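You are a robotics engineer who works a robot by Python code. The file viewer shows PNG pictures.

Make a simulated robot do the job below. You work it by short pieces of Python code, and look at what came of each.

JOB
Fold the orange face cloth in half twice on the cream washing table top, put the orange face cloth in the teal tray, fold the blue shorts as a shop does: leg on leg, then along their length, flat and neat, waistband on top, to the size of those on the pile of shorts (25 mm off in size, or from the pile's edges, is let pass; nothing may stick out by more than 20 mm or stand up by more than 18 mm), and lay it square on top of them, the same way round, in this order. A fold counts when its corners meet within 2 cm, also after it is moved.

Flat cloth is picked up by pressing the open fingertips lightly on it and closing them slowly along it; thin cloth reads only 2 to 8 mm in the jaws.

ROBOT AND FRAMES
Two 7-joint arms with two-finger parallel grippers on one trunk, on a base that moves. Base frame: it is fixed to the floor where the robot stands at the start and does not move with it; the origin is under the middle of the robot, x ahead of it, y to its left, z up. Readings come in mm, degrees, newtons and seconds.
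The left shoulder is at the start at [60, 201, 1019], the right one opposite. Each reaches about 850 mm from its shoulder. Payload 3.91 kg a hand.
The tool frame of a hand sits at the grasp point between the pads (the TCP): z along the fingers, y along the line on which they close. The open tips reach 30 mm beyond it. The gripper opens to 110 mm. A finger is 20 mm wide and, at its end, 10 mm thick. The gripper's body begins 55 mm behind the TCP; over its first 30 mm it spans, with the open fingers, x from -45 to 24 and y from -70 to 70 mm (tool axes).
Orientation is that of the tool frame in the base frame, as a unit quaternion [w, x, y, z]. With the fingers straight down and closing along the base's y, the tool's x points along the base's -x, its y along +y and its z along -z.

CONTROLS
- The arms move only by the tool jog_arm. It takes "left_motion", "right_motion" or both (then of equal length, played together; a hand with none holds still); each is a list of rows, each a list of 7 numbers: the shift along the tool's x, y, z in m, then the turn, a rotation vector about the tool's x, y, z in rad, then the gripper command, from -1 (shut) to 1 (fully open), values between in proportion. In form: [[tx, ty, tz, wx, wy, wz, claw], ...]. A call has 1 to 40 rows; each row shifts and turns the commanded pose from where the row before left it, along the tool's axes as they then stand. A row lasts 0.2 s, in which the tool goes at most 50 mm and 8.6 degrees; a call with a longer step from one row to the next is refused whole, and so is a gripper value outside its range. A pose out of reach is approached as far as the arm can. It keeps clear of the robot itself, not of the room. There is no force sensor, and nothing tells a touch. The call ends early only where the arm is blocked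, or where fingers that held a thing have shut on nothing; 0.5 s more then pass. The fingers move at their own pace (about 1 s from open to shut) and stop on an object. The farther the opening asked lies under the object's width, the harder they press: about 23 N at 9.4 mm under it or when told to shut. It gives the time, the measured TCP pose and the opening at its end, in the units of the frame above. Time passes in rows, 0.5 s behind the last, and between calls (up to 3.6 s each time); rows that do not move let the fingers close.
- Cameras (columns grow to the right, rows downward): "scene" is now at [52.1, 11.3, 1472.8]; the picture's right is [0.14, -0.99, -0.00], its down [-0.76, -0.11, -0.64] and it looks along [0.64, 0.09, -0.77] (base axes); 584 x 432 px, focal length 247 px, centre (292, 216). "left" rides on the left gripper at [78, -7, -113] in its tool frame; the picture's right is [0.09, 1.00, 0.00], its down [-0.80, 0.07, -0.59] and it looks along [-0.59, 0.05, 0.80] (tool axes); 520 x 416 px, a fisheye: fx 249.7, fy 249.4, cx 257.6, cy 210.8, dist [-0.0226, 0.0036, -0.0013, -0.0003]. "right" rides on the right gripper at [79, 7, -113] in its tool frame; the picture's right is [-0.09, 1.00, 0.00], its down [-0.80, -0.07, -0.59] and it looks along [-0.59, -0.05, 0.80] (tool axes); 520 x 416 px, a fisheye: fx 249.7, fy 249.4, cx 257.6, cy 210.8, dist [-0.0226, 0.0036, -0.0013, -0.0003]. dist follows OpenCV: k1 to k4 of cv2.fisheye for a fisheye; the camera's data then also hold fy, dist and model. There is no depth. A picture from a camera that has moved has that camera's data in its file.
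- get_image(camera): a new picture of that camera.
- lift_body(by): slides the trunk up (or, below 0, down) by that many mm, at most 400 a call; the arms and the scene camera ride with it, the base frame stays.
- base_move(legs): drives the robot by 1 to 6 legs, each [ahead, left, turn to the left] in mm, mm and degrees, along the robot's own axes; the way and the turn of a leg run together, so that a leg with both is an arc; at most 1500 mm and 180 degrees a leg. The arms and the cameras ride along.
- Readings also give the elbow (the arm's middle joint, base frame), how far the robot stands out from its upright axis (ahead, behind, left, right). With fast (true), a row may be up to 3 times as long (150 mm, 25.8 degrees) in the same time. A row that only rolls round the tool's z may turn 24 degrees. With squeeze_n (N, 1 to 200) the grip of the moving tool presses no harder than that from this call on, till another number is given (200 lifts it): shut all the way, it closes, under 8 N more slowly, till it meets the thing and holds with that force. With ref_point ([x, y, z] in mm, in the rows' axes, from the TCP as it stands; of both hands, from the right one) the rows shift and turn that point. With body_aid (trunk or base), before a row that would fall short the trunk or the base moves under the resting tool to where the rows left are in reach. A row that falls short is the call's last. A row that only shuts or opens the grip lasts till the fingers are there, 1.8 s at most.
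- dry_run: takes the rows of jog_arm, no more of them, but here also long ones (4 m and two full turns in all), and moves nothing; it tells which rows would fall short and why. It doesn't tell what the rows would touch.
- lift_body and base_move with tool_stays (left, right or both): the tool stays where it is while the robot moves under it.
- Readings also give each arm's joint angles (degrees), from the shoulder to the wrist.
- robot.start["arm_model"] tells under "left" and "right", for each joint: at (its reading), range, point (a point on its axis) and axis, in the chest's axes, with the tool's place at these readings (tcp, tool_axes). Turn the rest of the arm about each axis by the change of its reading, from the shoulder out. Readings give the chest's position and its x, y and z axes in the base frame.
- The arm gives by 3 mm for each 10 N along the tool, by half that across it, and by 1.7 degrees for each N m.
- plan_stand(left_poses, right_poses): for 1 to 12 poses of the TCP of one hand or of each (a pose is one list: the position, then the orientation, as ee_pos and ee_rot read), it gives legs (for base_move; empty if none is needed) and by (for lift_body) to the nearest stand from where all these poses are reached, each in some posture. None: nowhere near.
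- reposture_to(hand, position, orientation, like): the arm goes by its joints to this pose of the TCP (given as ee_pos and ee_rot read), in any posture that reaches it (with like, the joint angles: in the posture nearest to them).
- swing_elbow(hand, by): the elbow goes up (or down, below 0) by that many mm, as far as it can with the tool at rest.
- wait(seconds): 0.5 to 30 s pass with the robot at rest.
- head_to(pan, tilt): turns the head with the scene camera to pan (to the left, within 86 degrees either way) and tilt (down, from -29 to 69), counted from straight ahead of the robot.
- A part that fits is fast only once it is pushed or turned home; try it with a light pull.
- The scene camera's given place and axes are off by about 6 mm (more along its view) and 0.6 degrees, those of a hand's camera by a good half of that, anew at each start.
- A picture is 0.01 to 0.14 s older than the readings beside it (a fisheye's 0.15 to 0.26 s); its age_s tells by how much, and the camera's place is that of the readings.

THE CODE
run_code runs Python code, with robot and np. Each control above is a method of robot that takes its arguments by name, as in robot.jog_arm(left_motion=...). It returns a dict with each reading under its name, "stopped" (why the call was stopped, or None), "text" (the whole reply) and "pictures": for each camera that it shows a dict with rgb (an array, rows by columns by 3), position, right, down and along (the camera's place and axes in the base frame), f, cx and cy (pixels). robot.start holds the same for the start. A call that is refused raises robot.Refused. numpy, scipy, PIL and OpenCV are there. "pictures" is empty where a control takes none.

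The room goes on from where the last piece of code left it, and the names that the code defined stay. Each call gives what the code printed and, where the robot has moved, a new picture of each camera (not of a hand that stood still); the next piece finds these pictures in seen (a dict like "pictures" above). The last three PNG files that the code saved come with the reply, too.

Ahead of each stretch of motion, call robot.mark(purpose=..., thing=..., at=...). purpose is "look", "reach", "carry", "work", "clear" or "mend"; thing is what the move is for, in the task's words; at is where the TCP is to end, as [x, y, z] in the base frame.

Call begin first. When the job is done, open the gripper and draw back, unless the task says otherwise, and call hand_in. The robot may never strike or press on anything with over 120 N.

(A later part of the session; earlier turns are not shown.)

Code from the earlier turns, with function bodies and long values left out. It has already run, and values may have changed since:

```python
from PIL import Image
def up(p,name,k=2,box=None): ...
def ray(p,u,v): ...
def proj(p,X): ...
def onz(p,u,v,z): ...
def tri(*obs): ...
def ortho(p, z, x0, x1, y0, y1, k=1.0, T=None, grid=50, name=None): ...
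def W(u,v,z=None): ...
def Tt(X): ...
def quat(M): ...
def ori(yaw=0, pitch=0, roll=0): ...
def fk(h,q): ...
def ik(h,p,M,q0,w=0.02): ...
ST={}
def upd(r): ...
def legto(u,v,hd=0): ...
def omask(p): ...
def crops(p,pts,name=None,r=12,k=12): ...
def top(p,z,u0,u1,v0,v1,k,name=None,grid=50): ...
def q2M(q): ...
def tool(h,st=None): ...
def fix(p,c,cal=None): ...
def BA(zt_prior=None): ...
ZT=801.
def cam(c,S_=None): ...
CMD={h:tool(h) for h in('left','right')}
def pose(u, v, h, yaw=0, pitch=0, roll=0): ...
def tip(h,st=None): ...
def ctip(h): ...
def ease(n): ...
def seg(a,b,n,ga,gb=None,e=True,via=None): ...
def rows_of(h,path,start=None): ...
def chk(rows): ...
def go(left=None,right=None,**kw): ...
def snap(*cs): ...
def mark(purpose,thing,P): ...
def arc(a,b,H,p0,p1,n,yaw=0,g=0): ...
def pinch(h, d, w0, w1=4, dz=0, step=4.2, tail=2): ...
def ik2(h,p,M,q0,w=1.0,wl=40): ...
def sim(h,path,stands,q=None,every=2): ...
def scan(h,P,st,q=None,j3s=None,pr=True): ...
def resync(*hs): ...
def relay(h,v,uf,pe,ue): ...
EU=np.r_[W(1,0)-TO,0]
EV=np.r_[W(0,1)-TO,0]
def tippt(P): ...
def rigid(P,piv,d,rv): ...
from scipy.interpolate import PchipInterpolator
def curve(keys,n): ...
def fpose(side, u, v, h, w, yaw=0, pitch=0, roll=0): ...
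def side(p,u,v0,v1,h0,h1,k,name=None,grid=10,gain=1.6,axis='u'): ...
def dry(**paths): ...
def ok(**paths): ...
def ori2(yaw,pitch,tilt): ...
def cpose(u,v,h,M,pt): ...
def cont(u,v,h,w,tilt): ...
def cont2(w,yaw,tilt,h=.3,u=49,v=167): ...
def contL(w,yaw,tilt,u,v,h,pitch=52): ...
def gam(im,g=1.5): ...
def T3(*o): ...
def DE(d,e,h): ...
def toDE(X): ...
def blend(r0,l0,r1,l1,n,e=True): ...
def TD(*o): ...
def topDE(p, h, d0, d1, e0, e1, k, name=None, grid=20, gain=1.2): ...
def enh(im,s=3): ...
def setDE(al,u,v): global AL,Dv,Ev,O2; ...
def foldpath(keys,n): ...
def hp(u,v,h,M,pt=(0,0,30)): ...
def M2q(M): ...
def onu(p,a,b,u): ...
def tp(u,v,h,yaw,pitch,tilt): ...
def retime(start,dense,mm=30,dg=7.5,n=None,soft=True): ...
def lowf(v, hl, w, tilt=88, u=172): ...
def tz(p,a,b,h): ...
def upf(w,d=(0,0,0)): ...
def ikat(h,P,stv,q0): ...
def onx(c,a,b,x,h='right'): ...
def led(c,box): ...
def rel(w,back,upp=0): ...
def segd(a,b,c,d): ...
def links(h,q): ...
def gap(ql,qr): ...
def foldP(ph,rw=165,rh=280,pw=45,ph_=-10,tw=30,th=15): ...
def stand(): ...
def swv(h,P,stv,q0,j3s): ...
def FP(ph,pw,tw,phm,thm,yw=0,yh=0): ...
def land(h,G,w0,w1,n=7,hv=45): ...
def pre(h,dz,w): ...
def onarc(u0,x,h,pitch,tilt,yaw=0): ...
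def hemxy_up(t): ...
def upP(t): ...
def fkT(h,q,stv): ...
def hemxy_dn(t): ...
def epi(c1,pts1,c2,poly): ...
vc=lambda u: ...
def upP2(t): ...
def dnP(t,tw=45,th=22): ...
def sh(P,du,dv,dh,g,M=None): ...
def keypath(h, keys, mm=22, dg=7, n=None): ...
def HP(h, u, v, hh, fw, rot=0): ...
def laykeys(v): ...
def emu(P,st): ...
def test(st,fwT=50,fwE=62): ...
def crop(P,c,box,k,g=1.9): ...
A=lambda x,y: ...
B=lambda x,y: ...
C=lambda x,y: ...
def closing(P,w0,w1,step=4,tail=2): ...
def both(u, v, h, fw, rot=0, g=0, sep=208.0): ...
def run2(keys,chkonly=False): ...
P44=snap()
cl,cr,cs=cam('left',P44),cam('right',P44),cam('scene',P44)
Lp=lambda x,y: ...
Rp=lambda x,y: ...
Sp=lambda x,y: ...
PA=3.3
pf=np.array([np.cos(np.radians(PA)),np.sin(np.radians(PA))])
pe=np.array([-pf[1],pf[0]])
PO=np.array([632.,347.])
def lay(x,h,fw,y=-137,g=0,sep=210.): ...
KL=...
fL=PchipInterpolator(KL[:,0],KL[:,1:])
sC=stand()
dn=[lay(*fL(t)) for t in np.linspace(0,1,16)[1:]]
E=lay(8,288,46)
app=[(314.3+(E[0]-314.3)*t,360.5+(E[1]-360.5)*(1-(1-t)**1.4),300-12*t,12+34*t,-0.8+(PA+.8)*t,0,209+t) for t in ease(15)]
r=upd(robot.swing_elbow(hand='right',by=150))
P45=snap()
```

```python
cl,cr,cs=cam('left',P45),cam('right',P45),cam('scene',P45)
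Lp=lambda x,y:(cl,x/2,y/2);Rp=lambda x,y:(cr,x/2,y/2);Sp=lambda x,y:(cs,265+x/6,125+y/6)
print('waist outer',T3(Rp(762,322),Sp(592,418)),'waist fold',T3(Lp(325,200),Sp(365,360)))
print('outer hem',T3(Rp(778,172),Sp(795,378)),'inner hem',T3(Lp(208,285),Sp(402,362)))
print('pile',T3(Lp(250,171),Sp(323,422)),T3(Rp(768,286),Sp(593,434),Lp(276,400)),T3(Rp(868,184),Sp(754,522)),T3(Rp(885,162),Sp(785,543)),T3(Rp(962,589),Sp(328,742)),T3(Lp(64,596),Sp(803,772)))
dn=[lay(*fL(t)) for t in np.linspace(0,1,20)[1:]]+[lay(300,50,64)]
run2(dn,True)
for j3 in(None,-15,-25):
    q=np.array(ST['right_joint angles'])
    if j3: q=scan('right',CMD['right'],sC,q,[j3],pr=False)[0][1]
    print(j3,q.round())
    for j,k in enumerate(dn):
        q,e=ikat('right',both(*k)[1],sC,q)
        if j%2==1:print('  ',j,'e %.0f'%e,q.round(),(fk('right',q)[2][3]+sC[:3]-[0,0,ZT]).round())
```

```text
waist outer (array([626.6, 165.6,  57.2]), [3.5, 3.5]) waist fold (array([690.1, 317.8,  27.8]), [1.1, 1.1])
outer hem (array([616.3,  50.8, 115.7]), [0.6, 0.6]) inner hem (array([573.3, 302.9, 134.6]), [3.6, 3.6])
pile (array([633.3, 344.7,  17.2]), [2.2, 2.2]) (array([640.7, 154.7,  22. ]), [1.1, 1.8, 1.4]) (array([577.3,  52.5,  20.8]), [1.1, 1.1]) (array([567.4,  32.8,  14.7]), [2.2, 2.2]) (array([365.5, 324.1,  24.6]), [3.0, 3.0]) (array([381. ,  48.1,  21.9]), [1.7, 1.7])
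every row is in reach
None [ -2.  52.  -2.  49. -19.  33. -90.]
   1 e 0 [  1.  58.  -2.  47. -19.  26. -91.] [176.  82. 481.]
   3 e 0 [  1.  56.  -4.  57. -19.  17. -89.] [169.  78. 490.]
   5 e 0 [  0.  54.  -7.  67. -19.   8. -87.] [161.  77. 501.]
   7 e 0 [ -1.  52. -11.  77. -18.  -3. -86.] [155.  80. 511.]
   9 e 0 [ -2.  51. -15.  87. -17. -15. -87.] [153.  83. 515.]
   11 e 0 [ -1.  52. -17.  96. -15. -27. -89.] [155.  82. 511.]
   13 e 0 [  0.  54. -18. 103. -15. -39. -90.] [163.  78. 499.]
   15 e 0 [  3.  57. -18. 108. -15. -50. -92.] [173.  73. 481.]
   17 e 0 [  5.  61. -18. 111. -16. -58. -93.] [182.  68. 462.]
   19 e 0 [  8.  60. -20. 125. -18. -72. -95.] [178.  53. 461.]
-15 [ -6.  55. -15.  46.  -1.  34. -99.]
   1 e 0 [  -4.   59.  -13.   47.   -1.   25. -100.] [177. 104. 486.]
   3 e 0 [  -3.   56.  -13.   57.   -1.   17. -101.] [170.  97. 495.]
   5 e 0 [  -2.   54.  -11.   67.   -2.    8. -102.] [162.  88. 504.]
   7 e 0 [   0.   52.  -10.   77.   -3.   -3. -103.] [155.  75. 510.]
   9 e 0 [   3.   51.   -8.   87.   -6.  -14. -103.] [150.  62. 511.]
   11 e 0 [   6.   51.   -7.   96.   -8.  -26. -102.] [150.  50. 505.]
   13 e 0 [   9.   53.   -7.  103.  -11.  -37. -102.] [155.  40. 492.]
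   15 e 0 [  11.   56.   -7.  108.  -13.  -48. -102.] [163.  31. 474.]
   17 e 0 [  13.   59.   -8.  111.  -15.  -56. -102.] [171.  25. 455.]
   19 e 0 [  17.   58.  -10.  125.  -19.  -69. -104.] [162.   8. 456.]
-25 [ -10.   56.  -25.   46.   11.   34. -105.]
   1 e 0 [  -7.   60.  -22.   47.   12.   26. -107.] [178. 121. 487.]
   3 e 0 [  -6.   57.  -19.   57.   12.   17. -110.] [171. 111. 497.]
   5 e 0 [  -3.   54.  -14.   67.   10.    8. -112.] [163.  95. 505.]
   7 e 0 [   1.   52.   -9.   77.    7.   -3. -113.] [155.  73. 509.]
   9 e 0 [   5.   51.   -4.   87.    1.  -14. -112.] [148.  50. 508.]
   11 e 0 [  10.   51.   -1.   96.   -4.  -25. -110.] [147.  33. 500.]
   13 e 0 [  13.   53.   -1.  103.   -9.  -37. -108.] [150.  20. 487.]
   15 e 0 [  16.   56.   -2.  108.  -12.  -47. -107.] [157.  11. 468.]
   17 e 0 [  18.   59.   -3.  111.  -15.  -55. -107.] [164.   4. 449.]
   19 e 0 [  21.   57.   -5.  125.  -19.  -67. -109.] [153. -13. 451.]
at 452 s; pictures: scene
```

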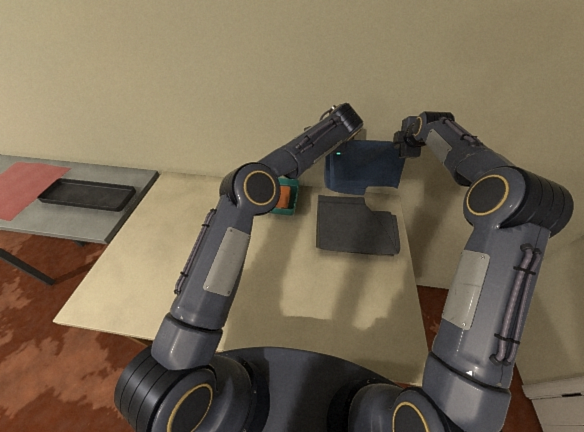

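```python
KL=np.array([(0,8,288,46),(.08,-12,272,49),(.16,-20,243,50),(.24,-6,213,51),(.32,22,191,52),(.44,62,164,54),(.58,112,125,57),(.72,162,86,60),(.86,205,56,63),(1,232,39,65)])
fL=PchipInterpolator(KL[:,0],KL[:,1:])
ts=.51*ease(15)
r=run2([lay(*fL(t)) for t in ts])
P46=snap()
up(gam(P46['right']['rgb'],1.9),'r.png',2);up(gam(P46['left']['rgb'],1.6),'l.png',2)
up(gam(P46['scene']['rgb'],1.6),'s.png',6,(265,125,425,285))
```

```text
every row is in reach
left t 455.7 tip [548.6 310.5 145.3] cmd [548.5 310.1 145. ] rot err 0.3 w 7.5 q [ -22.   68.    6.   72. -110.   40.   19.] chest z 1114.6
right t 455.7 tip [557.1 100.1 145.7] cmd [558.  100.3 145. ] rot err 0.3 w 6.5 q [ -3.  52. -16.  86. -18. -14. -84.] chest z 1114.6
at 456 s; pictures: scene, right, left, r.png, l.png, s.png
```

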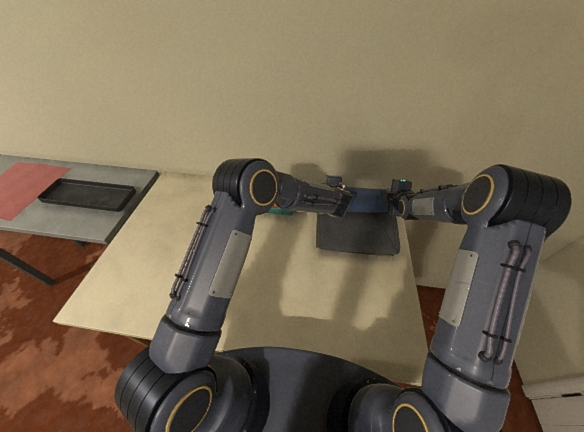

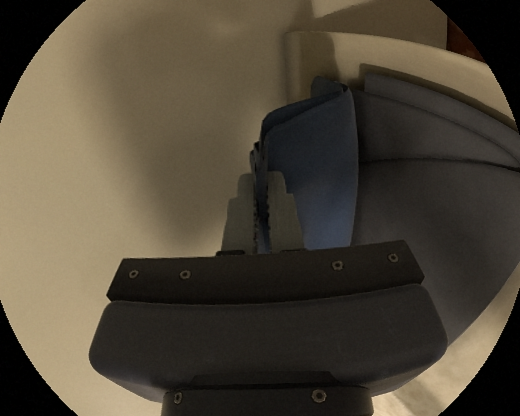

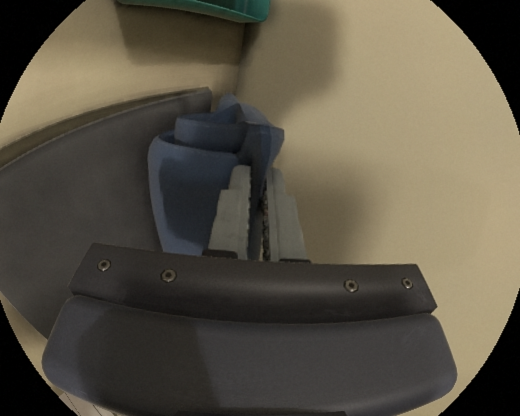

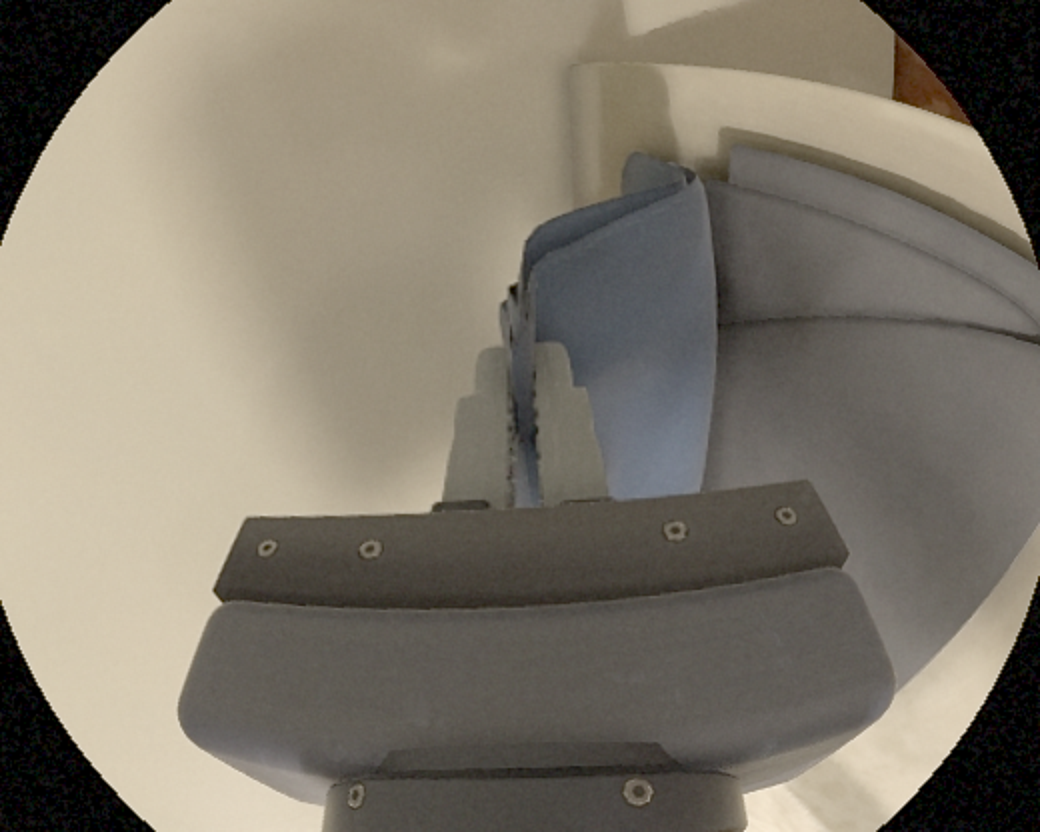

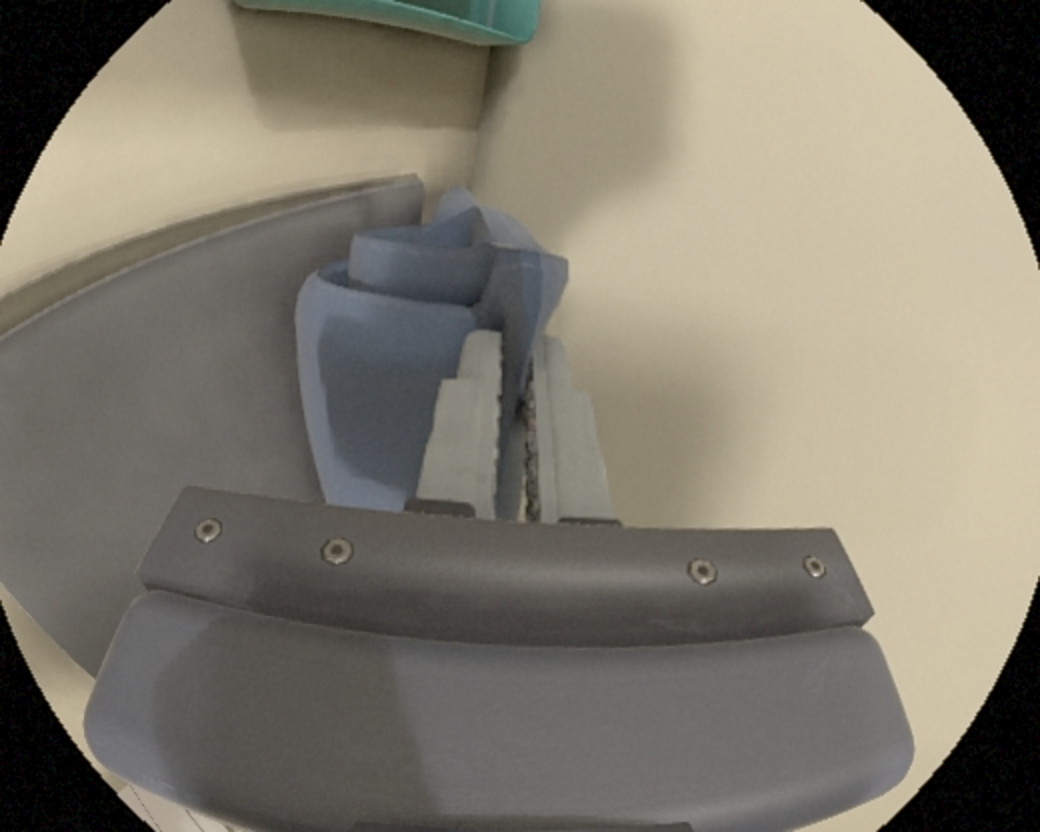

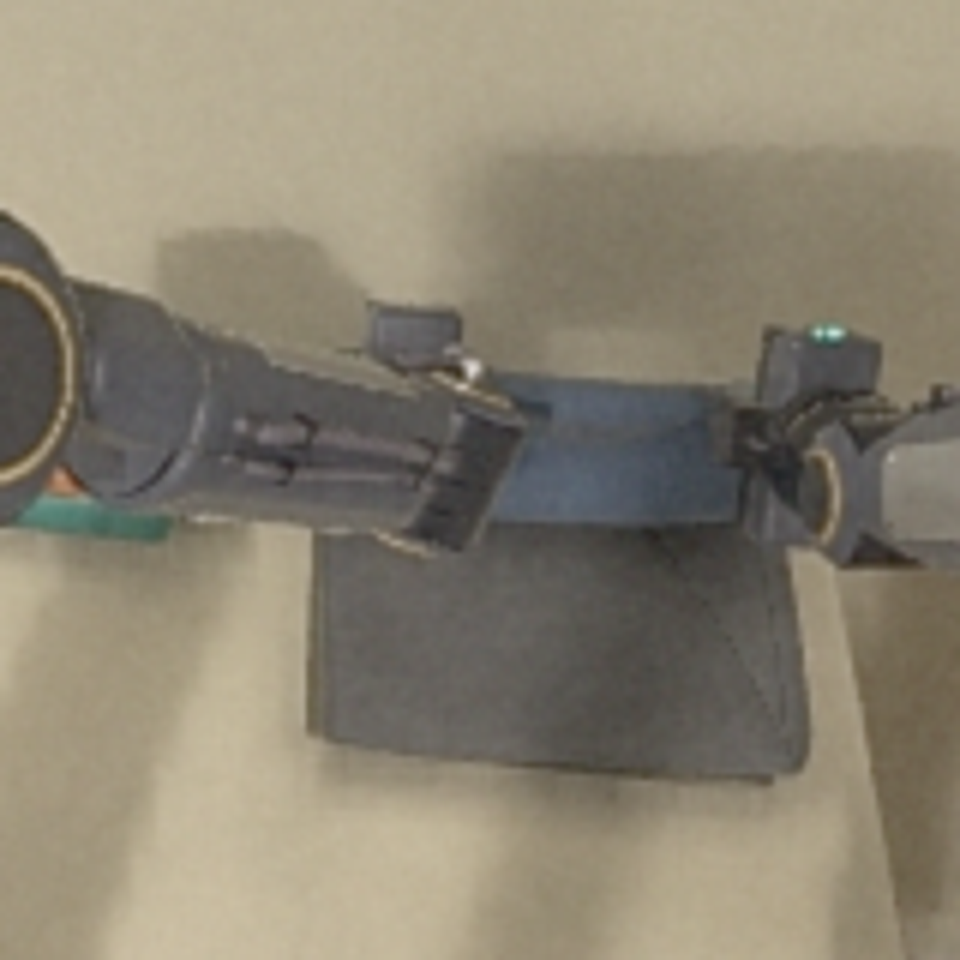

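```python
ts=.51+(.96-.51)*ease(11)
r=run2([lay(*fL(t)) for t in ts])
P47=snap()
up(gam(P47['right']['rgb'],1.9),'r.png',2);up(gam(P47['left']['rgb'],1.6),'l.png',2)
up(gam(P47['scene']['rgb'],1.6),'s.png',6,(275,155,435,295))
```

```text
every row is in reach
left t 458.3 tip [410.2 302.4  43.5] cmd [409.7 302.1  42.6] rot err 0.1 w 7.2 q [ -26.   79.    5.   97. -138.   68.   61.] chest z 1114.4
right t 458.3 tip [419.   92.2  43.8] cmd [419.2  92.3  42.6] rot err 0.1 w 6.5 q [  4.  62. -20. 112. -15. -61. -92.] chest z 1114.4
at 458 s; pictures: scene, right, left, r.png, l.png, s.png
```

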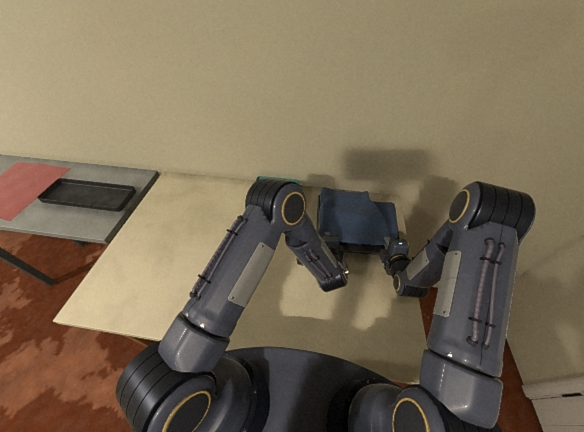

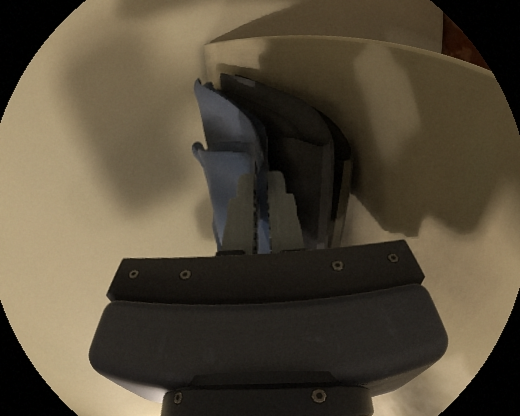

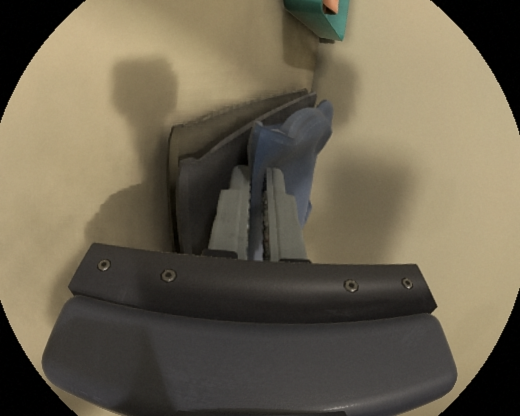

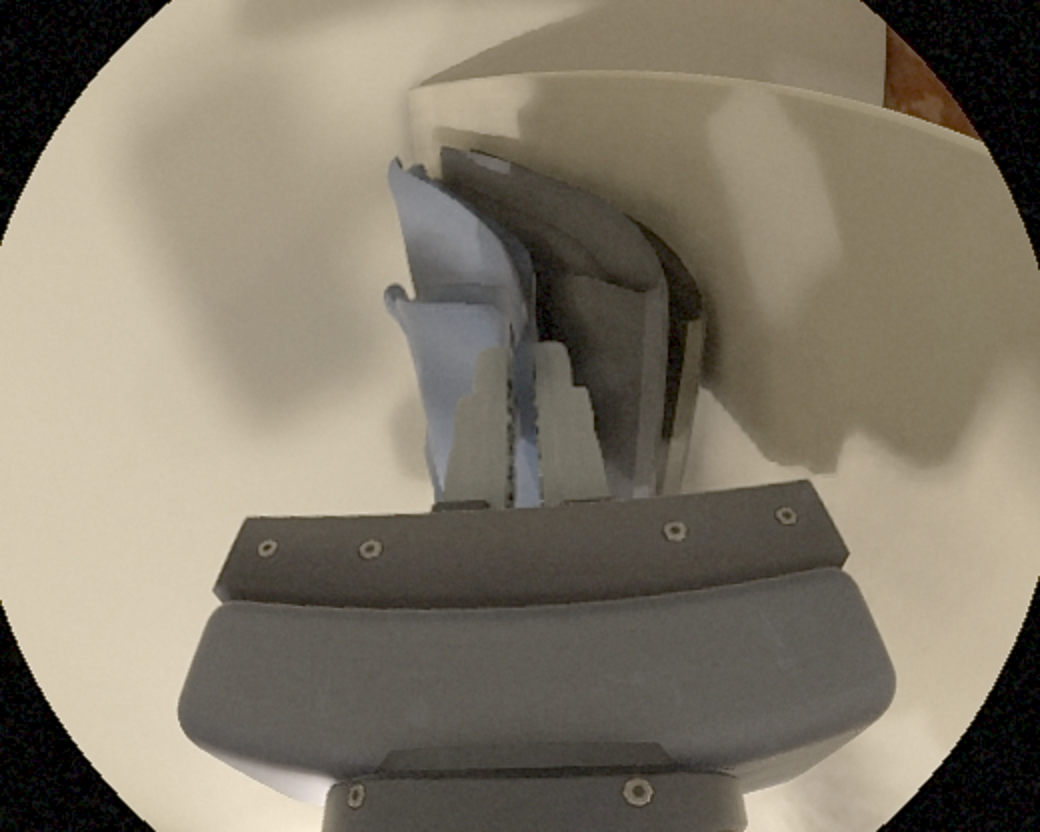

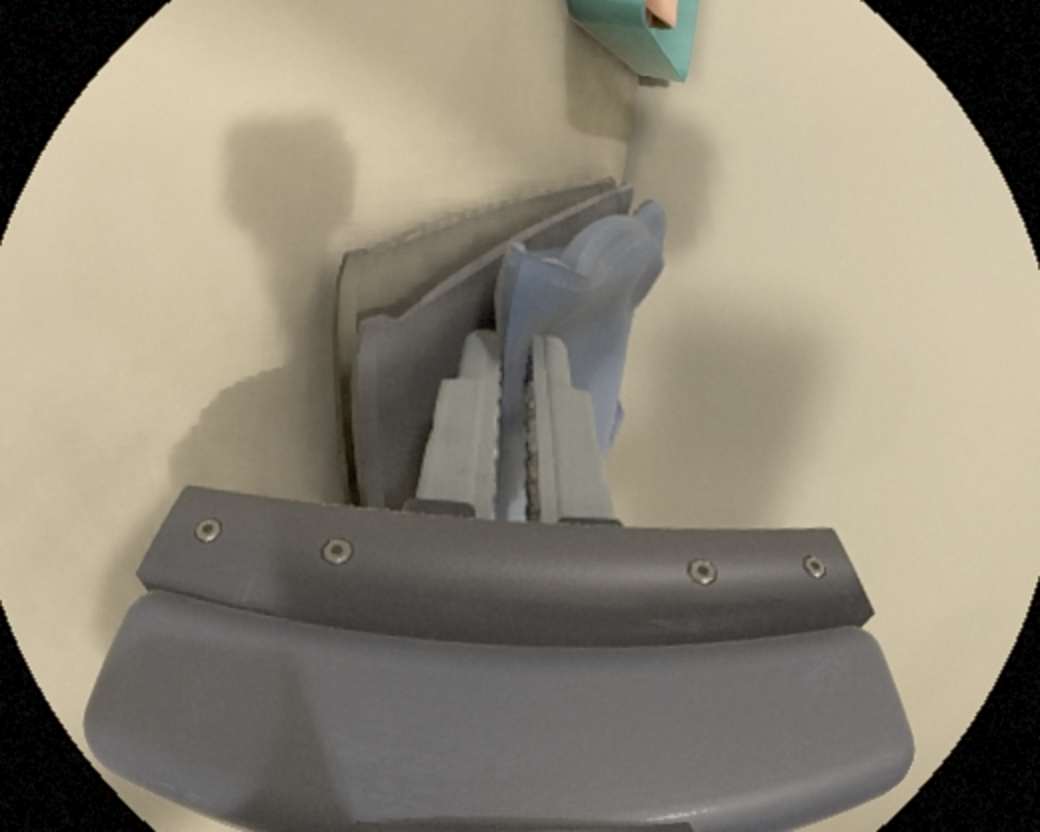

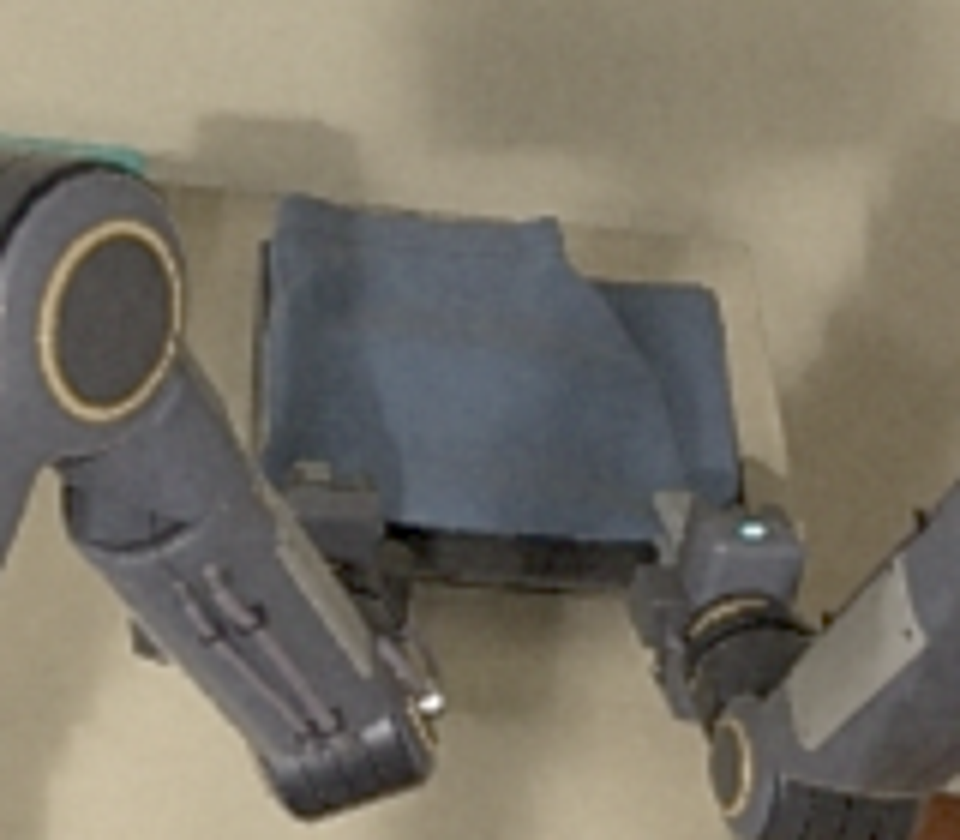

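```python
cl,cr,cs=cam('left',P47),cam('right',P47),cam('scene',P47)
Lp=lambda x,y:(cl,x/2,y/2);Rp=lambda x,y:(cr,x/2,y/2);Sp=lambda x,y:(cs,275+x/6,155+y/6)
def PF(r):
    X=np.asarray(r[0] if isinstance(r,tuple) else r,float);d=X[:2]-PO;return np.array([-(d@pf),d@pe,X[2]]).round().tolist(),(r[1] if isinstance(r,tuple) else None)
print('waist outer',PF(T3(Rp(392,290),Sp(552,216))),'waist fold',PF(T3(Lp(655,203),Sp(290,196))),'hem',PF(T3(Rp(393,162),Sp(712,287))))
print('pile far left',PF(T3(Lp(632,188),Sp(262,243))),'pile hem2',PF(tz(*Rp(441,148),17)),'pile near left top',PF(tz(*Lp(358,322),20)),'low',PF(tz(*Lp(344,254),8)))
print('fold mid',PF(tz(*Sp(520,536),55)),'pile near',PF(tz(*Sp(520,585),10)))
Image.fromarray(crop(P47,'right',(175,55,365,255),5,2.3)).save('a.png');Image.fromarray(crop(P47,'left',(160,75,350,260),5,2.0)).save('b.png')
a=gam(top(cam('scene',P45),ZT+20,340,700,0,400,2.2,grid=20),1.9);b=gam(top(cs,ZT+35,340,700,0,400,2.2,grid=20),1.9)
Image.fromarray(np.hstack([a,b])).save('t.png')
```

```text
waist outer ([-13.0, -201.0, 46.0], [2.0, 2.0]) waist fold ([-32.0, -19.0, 35.0], [2.9, 2.9]) hem ([38.0, -303.0, 38.0], [1.6, 1.6])
pile far left ([6.0, -4.0, 24.0], [0.1, 0.1]) pile hem2 ([81.0, -308.0, 17.0], None) pile near left top ([266.0, -8.0, 20.0], None) low ([257.0, 5.0, 8.0], None)
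fold mid ([261.0, -151.0, 55.0], None) pile near ([265.0, -160.0, 10.0], None)
at 458 s; pictures: a.png, b.png, t.png
```

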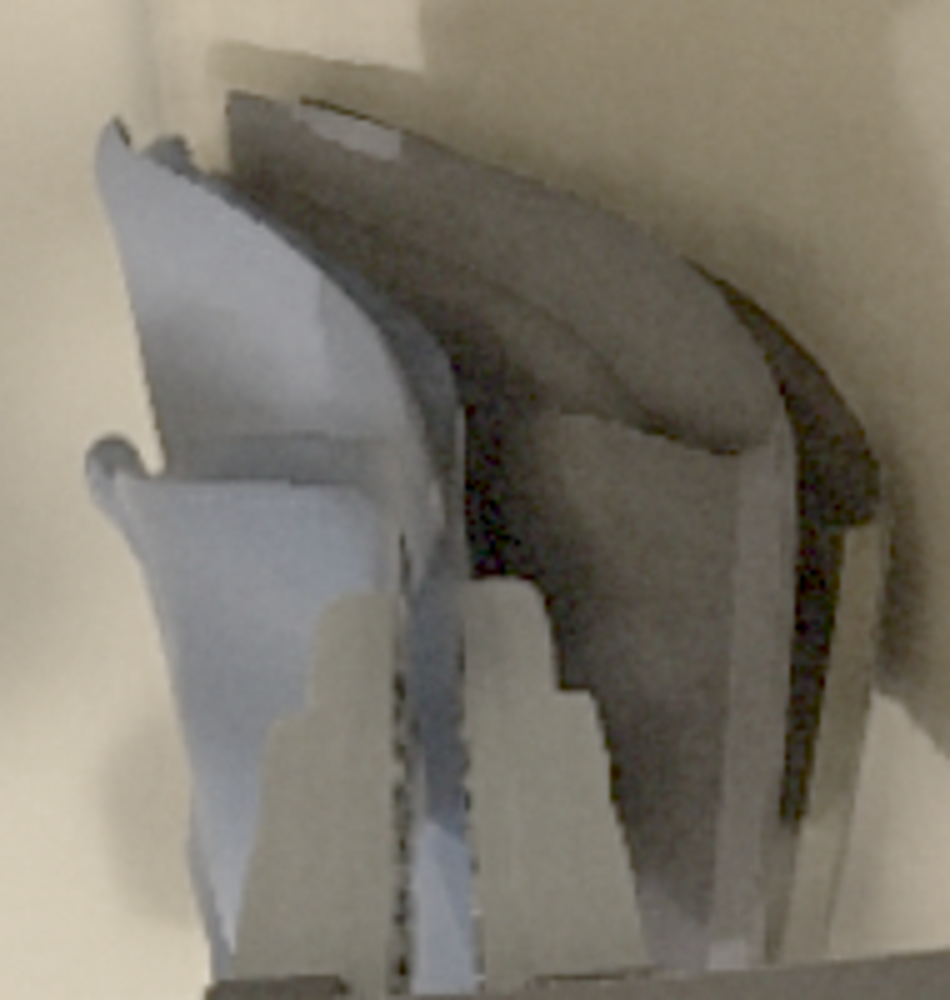

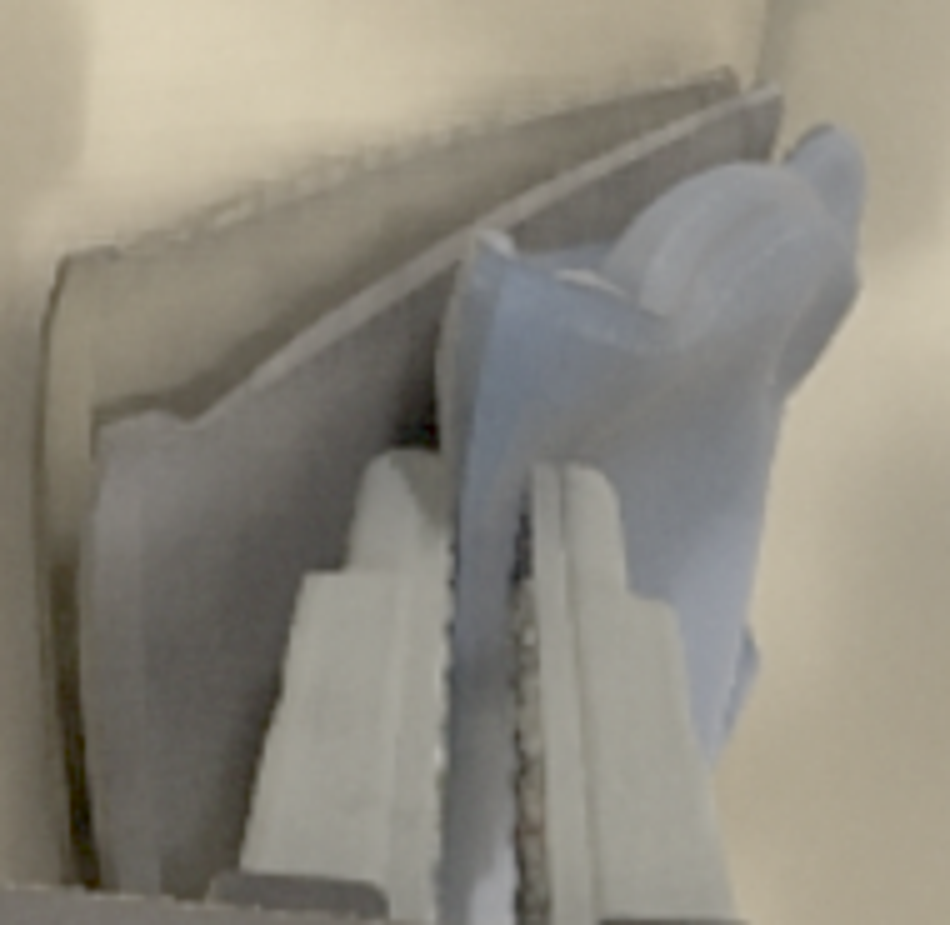

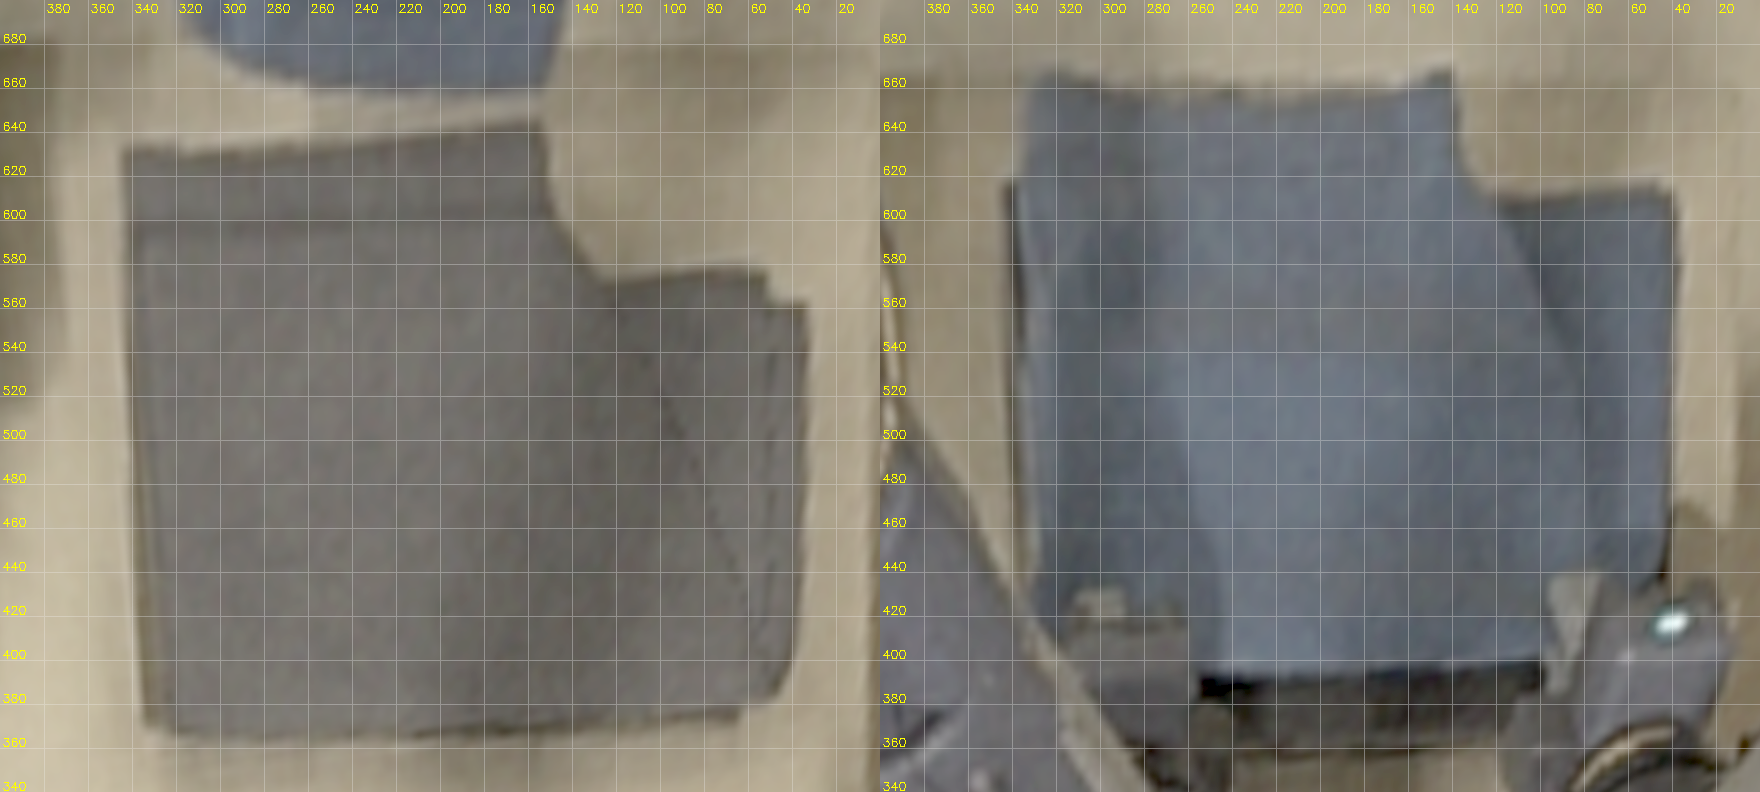

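```python
y1=-133
keys=[lay(226+14*t,42.6-6.6*t,64.4-1.4*t,-137+4*t) for t in ease(4)]
run2(keys)
def rel(x,w,dh=0,fw=63):
    s=(w-7)/2;return lay(x-s*np.cos(np.radians(63)),36+s*np.sin(np.radians(63))+dh,fw,y1,w)
mark('clear','blue shorts',both(*rel(310,26,25))[1])
keys=[rel(240,14),rel(240,22),rel(240,26)]+[rel(240+70*t,26,max(0,70*t-42)*.9) for t in ease(8)]
r=run2(keys)
P48=snap()
up(gam(P48['right']['rgb'],2.1),'r.png',4,(150,40,410,260));up(gam(P48['left']['rgb'],1.9),'l.png',4,(130,50,390,270))
up(gam(P48['scene']['rgb'],1.6),'s.png',8,(295,170,415,280))
```

```text
every row is in reach
left t 459.6 tip [398.5 304.6  41.3] cmd [395.3 305.3  36. ] rot err 1.5 w 7.0 q [ -27.   79.    5.   99. -138.   69.   62.] chest z 1114.5
right t 459.6 tip [406.7  94.8  40.9] cmd [404.9  95.5  36. ] rot err 1.0 w 6.5 q [  3.  62. -20. 114. -15. -63. -92.] chest z 1114.5
every row is in reach
left t 462.9 tip [329.6 302.   69.5] cmd [329.7 301.5  69.7] rot err 0.3 w 26.2 q [ -31.   75.    9.  111. -132.   76.   66.] chest z 1115.3
right t 462.9 tip [339.2  92.2  69.4] cmd [339.3  91.7  69.7] rot err 0.3 w 25.8 q [  4.  56. -21. 129. -17. -70. -95.] chest z 1115.3
at 463 s; pictures: scene, right, left, r.png, l.png, s.png
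```

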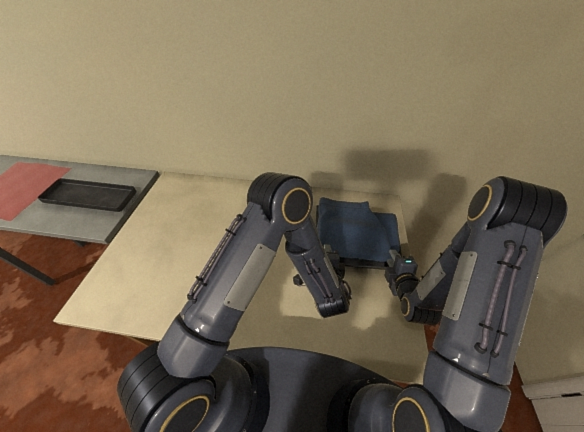

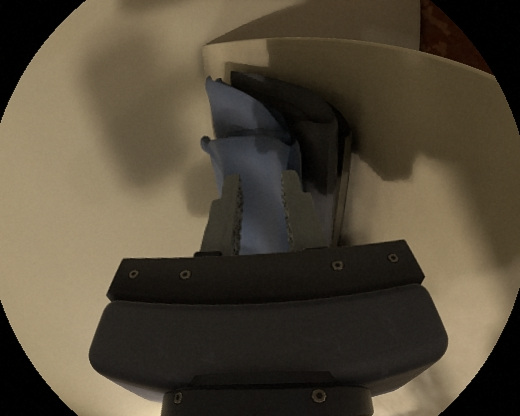

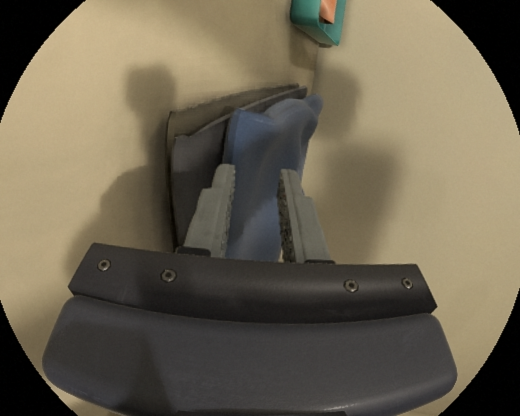

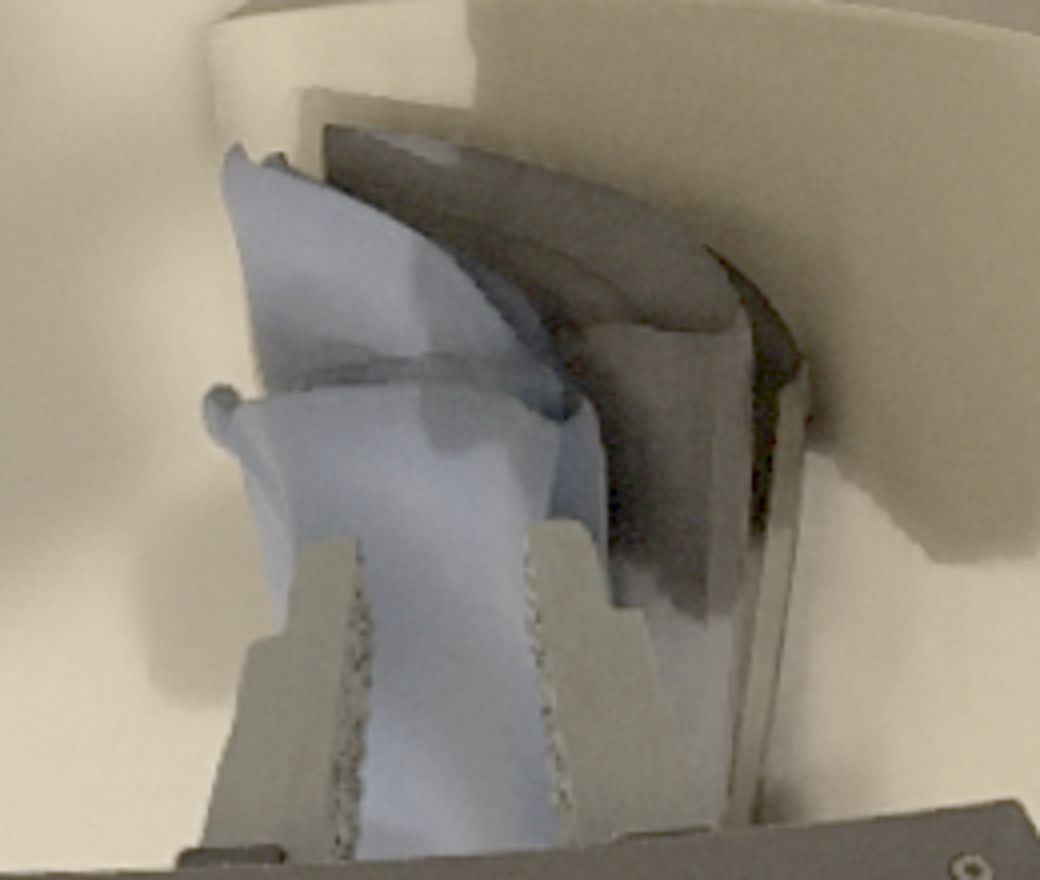

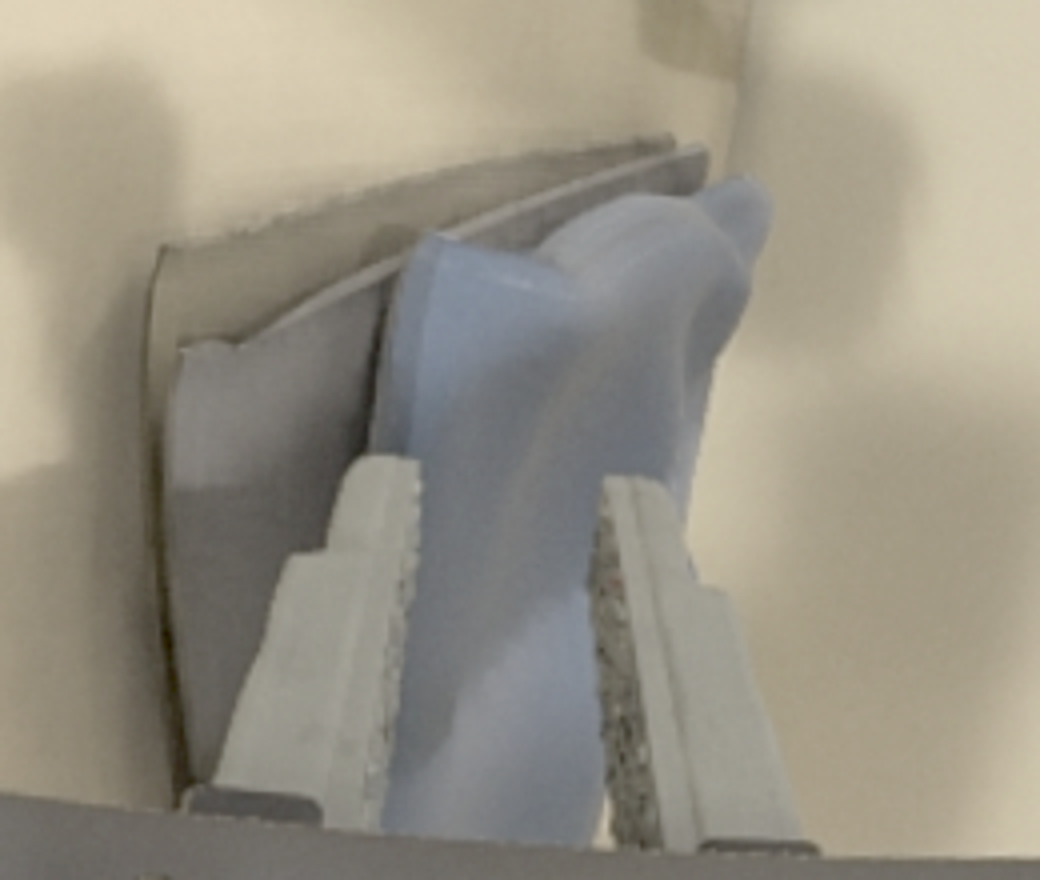

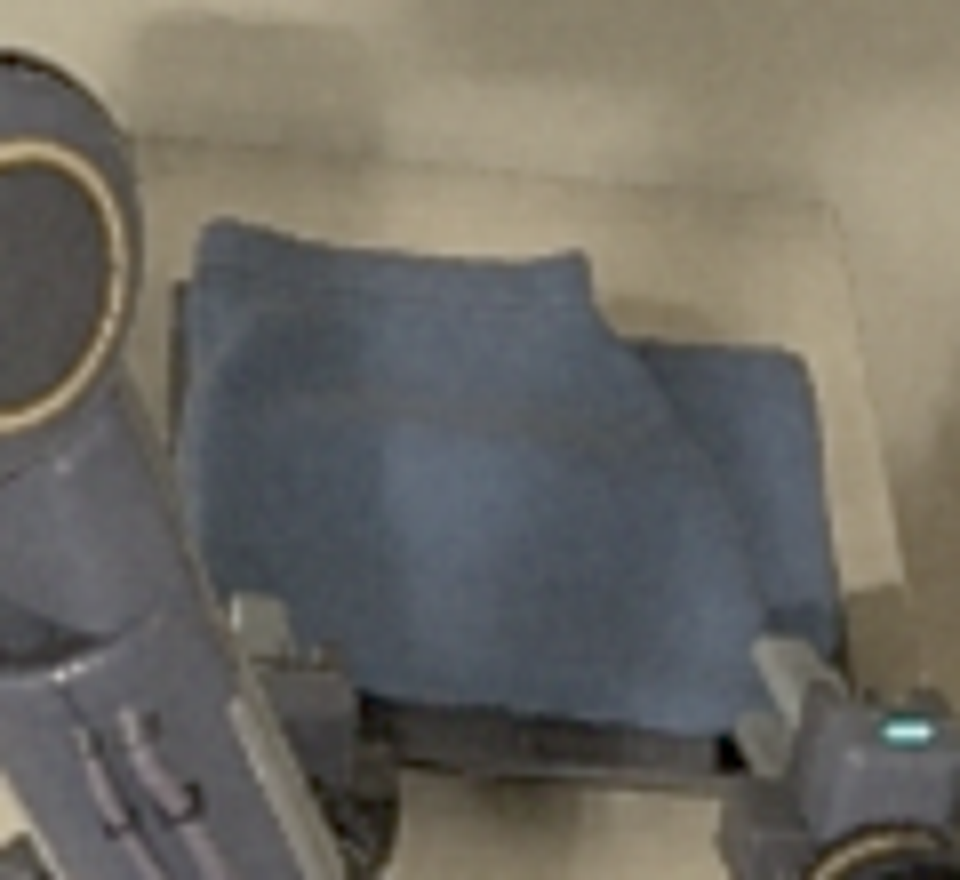

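```python
P48=snap()
cl,cr,cs=cam('left',P48),cam('right',P48),cam('scene',P48)
Lp=lambda x,y:(cl,130+x/4,50+y/4);Rp=lambda x,y:(cr,150+x/4,40+y/4);Sp=lambda x,y:(cs,295+x/8,170+y/8)
def PW(x,y,h): c=PO-x*pf+y*pe;return W(c[0],c[1],ZT+h)
def rayP(o):
    a,d=ray(*o);at=Tt(a)-[0,0,ZT];dt=np.array([d@EU,d@EV,d[2]]);q=at[:2]-PO
    return np.array([-(q@pf),q@pe,at[2]]),np.array([-(dt[:2]@pf),dt[:2]@pe,dt[2]])
def at(o,ax,val):
    a,d=rayP(o);return (a+d*(val-a[ax])/d[ax]).round().tolist()
print('cams',rayP(Lp(0,0))[0].round(),rayP(Rp(0,0))[0].round())
print('waist outer top',PF(T3(Rp(205,400),Sp(578,250))),'waist fold top',PF(T3(Lp(765,195),Sp(220,220))),'hem',PF(T3(Rp(225,165),Sp(795,352))))
print('pile far left',PF(T3(Lp(706,148),Sp(180,283))))
print('fold left corner',[at(Lp(432,232),1,y) for y in(10,0,-10)])
print('hump',[at(Lp(748,272),0,x) for x in(60,90,120,150)],[at(Lp(650,195),0,x) for x in(60,90,120,150)])
print('fold right',[at(Rp(592,405),0,x) for x in(250,260,270)],[at(Rp(608,540),0,x) for x in(250,260,270)])
print('pile top near',[at(Rp(715,330),0,x) for x in(255,262,268)],[at(Lp(182,348),0,x) for x in(255,262,268)])
Image.fromarray(gam(top(cs,ZT+38,340,700,0,400,2.4,grid=20),1.9)).save('t.png')
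Image.fromarray(np.rot90(crop(P48,'left',(150,70,340,260),5,2.0),1)).save('b.png');Image.fromarray(np.rot90(crop(P48,'right',(185,55,375,255),5,2.3),-1)).save('a.png')
```

```text
cams [425.  48. 124.] [ 437. -321.  131.]
waist outer top ([49.0, -195.0, 50.0], [0.5, 0.5]) waist fold top ([33.0, -16.0, 42.0], [2.3, 2.3]) hem ([100.0, -295.0, 40.0], [1.5, 1.5])
pile far left ([61.0, 2.0, 23.0], [1.5, 1.5])
fold left corner [[287.0, 10.0, 43.0], [251.0, 0.0, 22.0], [215.0, -10.0, 1.0]]
hump [[60.0, -40.0, 47.0], [90.0, -33.0, 53.0], [120.0, -26.0, 59.0], [150.0, -18.0, 66.0]] [[60.0, -19.0, 4.0], [90.0, -14.0, 14.0], [120.0, -8.0, 24.0], [150.0, -3.0, 34.0]]
fold right [[250.0, -236.0, 1.0], [260.0, -240.0, 8.0], [270.0, -245.0, 15.0]] [[250.0, -197.0, -4.0], [260.0, -204.0, 4.0], [270.0, -210.0, 11.0]]
pile top near [[255.0, -250.0, -34.0], [262.0, -253.0, -28.0], [268.0, -255.0, -23.0]] [[255.0, -39.0, -46.0], [262.0, -35.0, -39.0], [268.0, -32.0, -33.0]]
at 463 s; pictures: t.png, b.png, a.png
```

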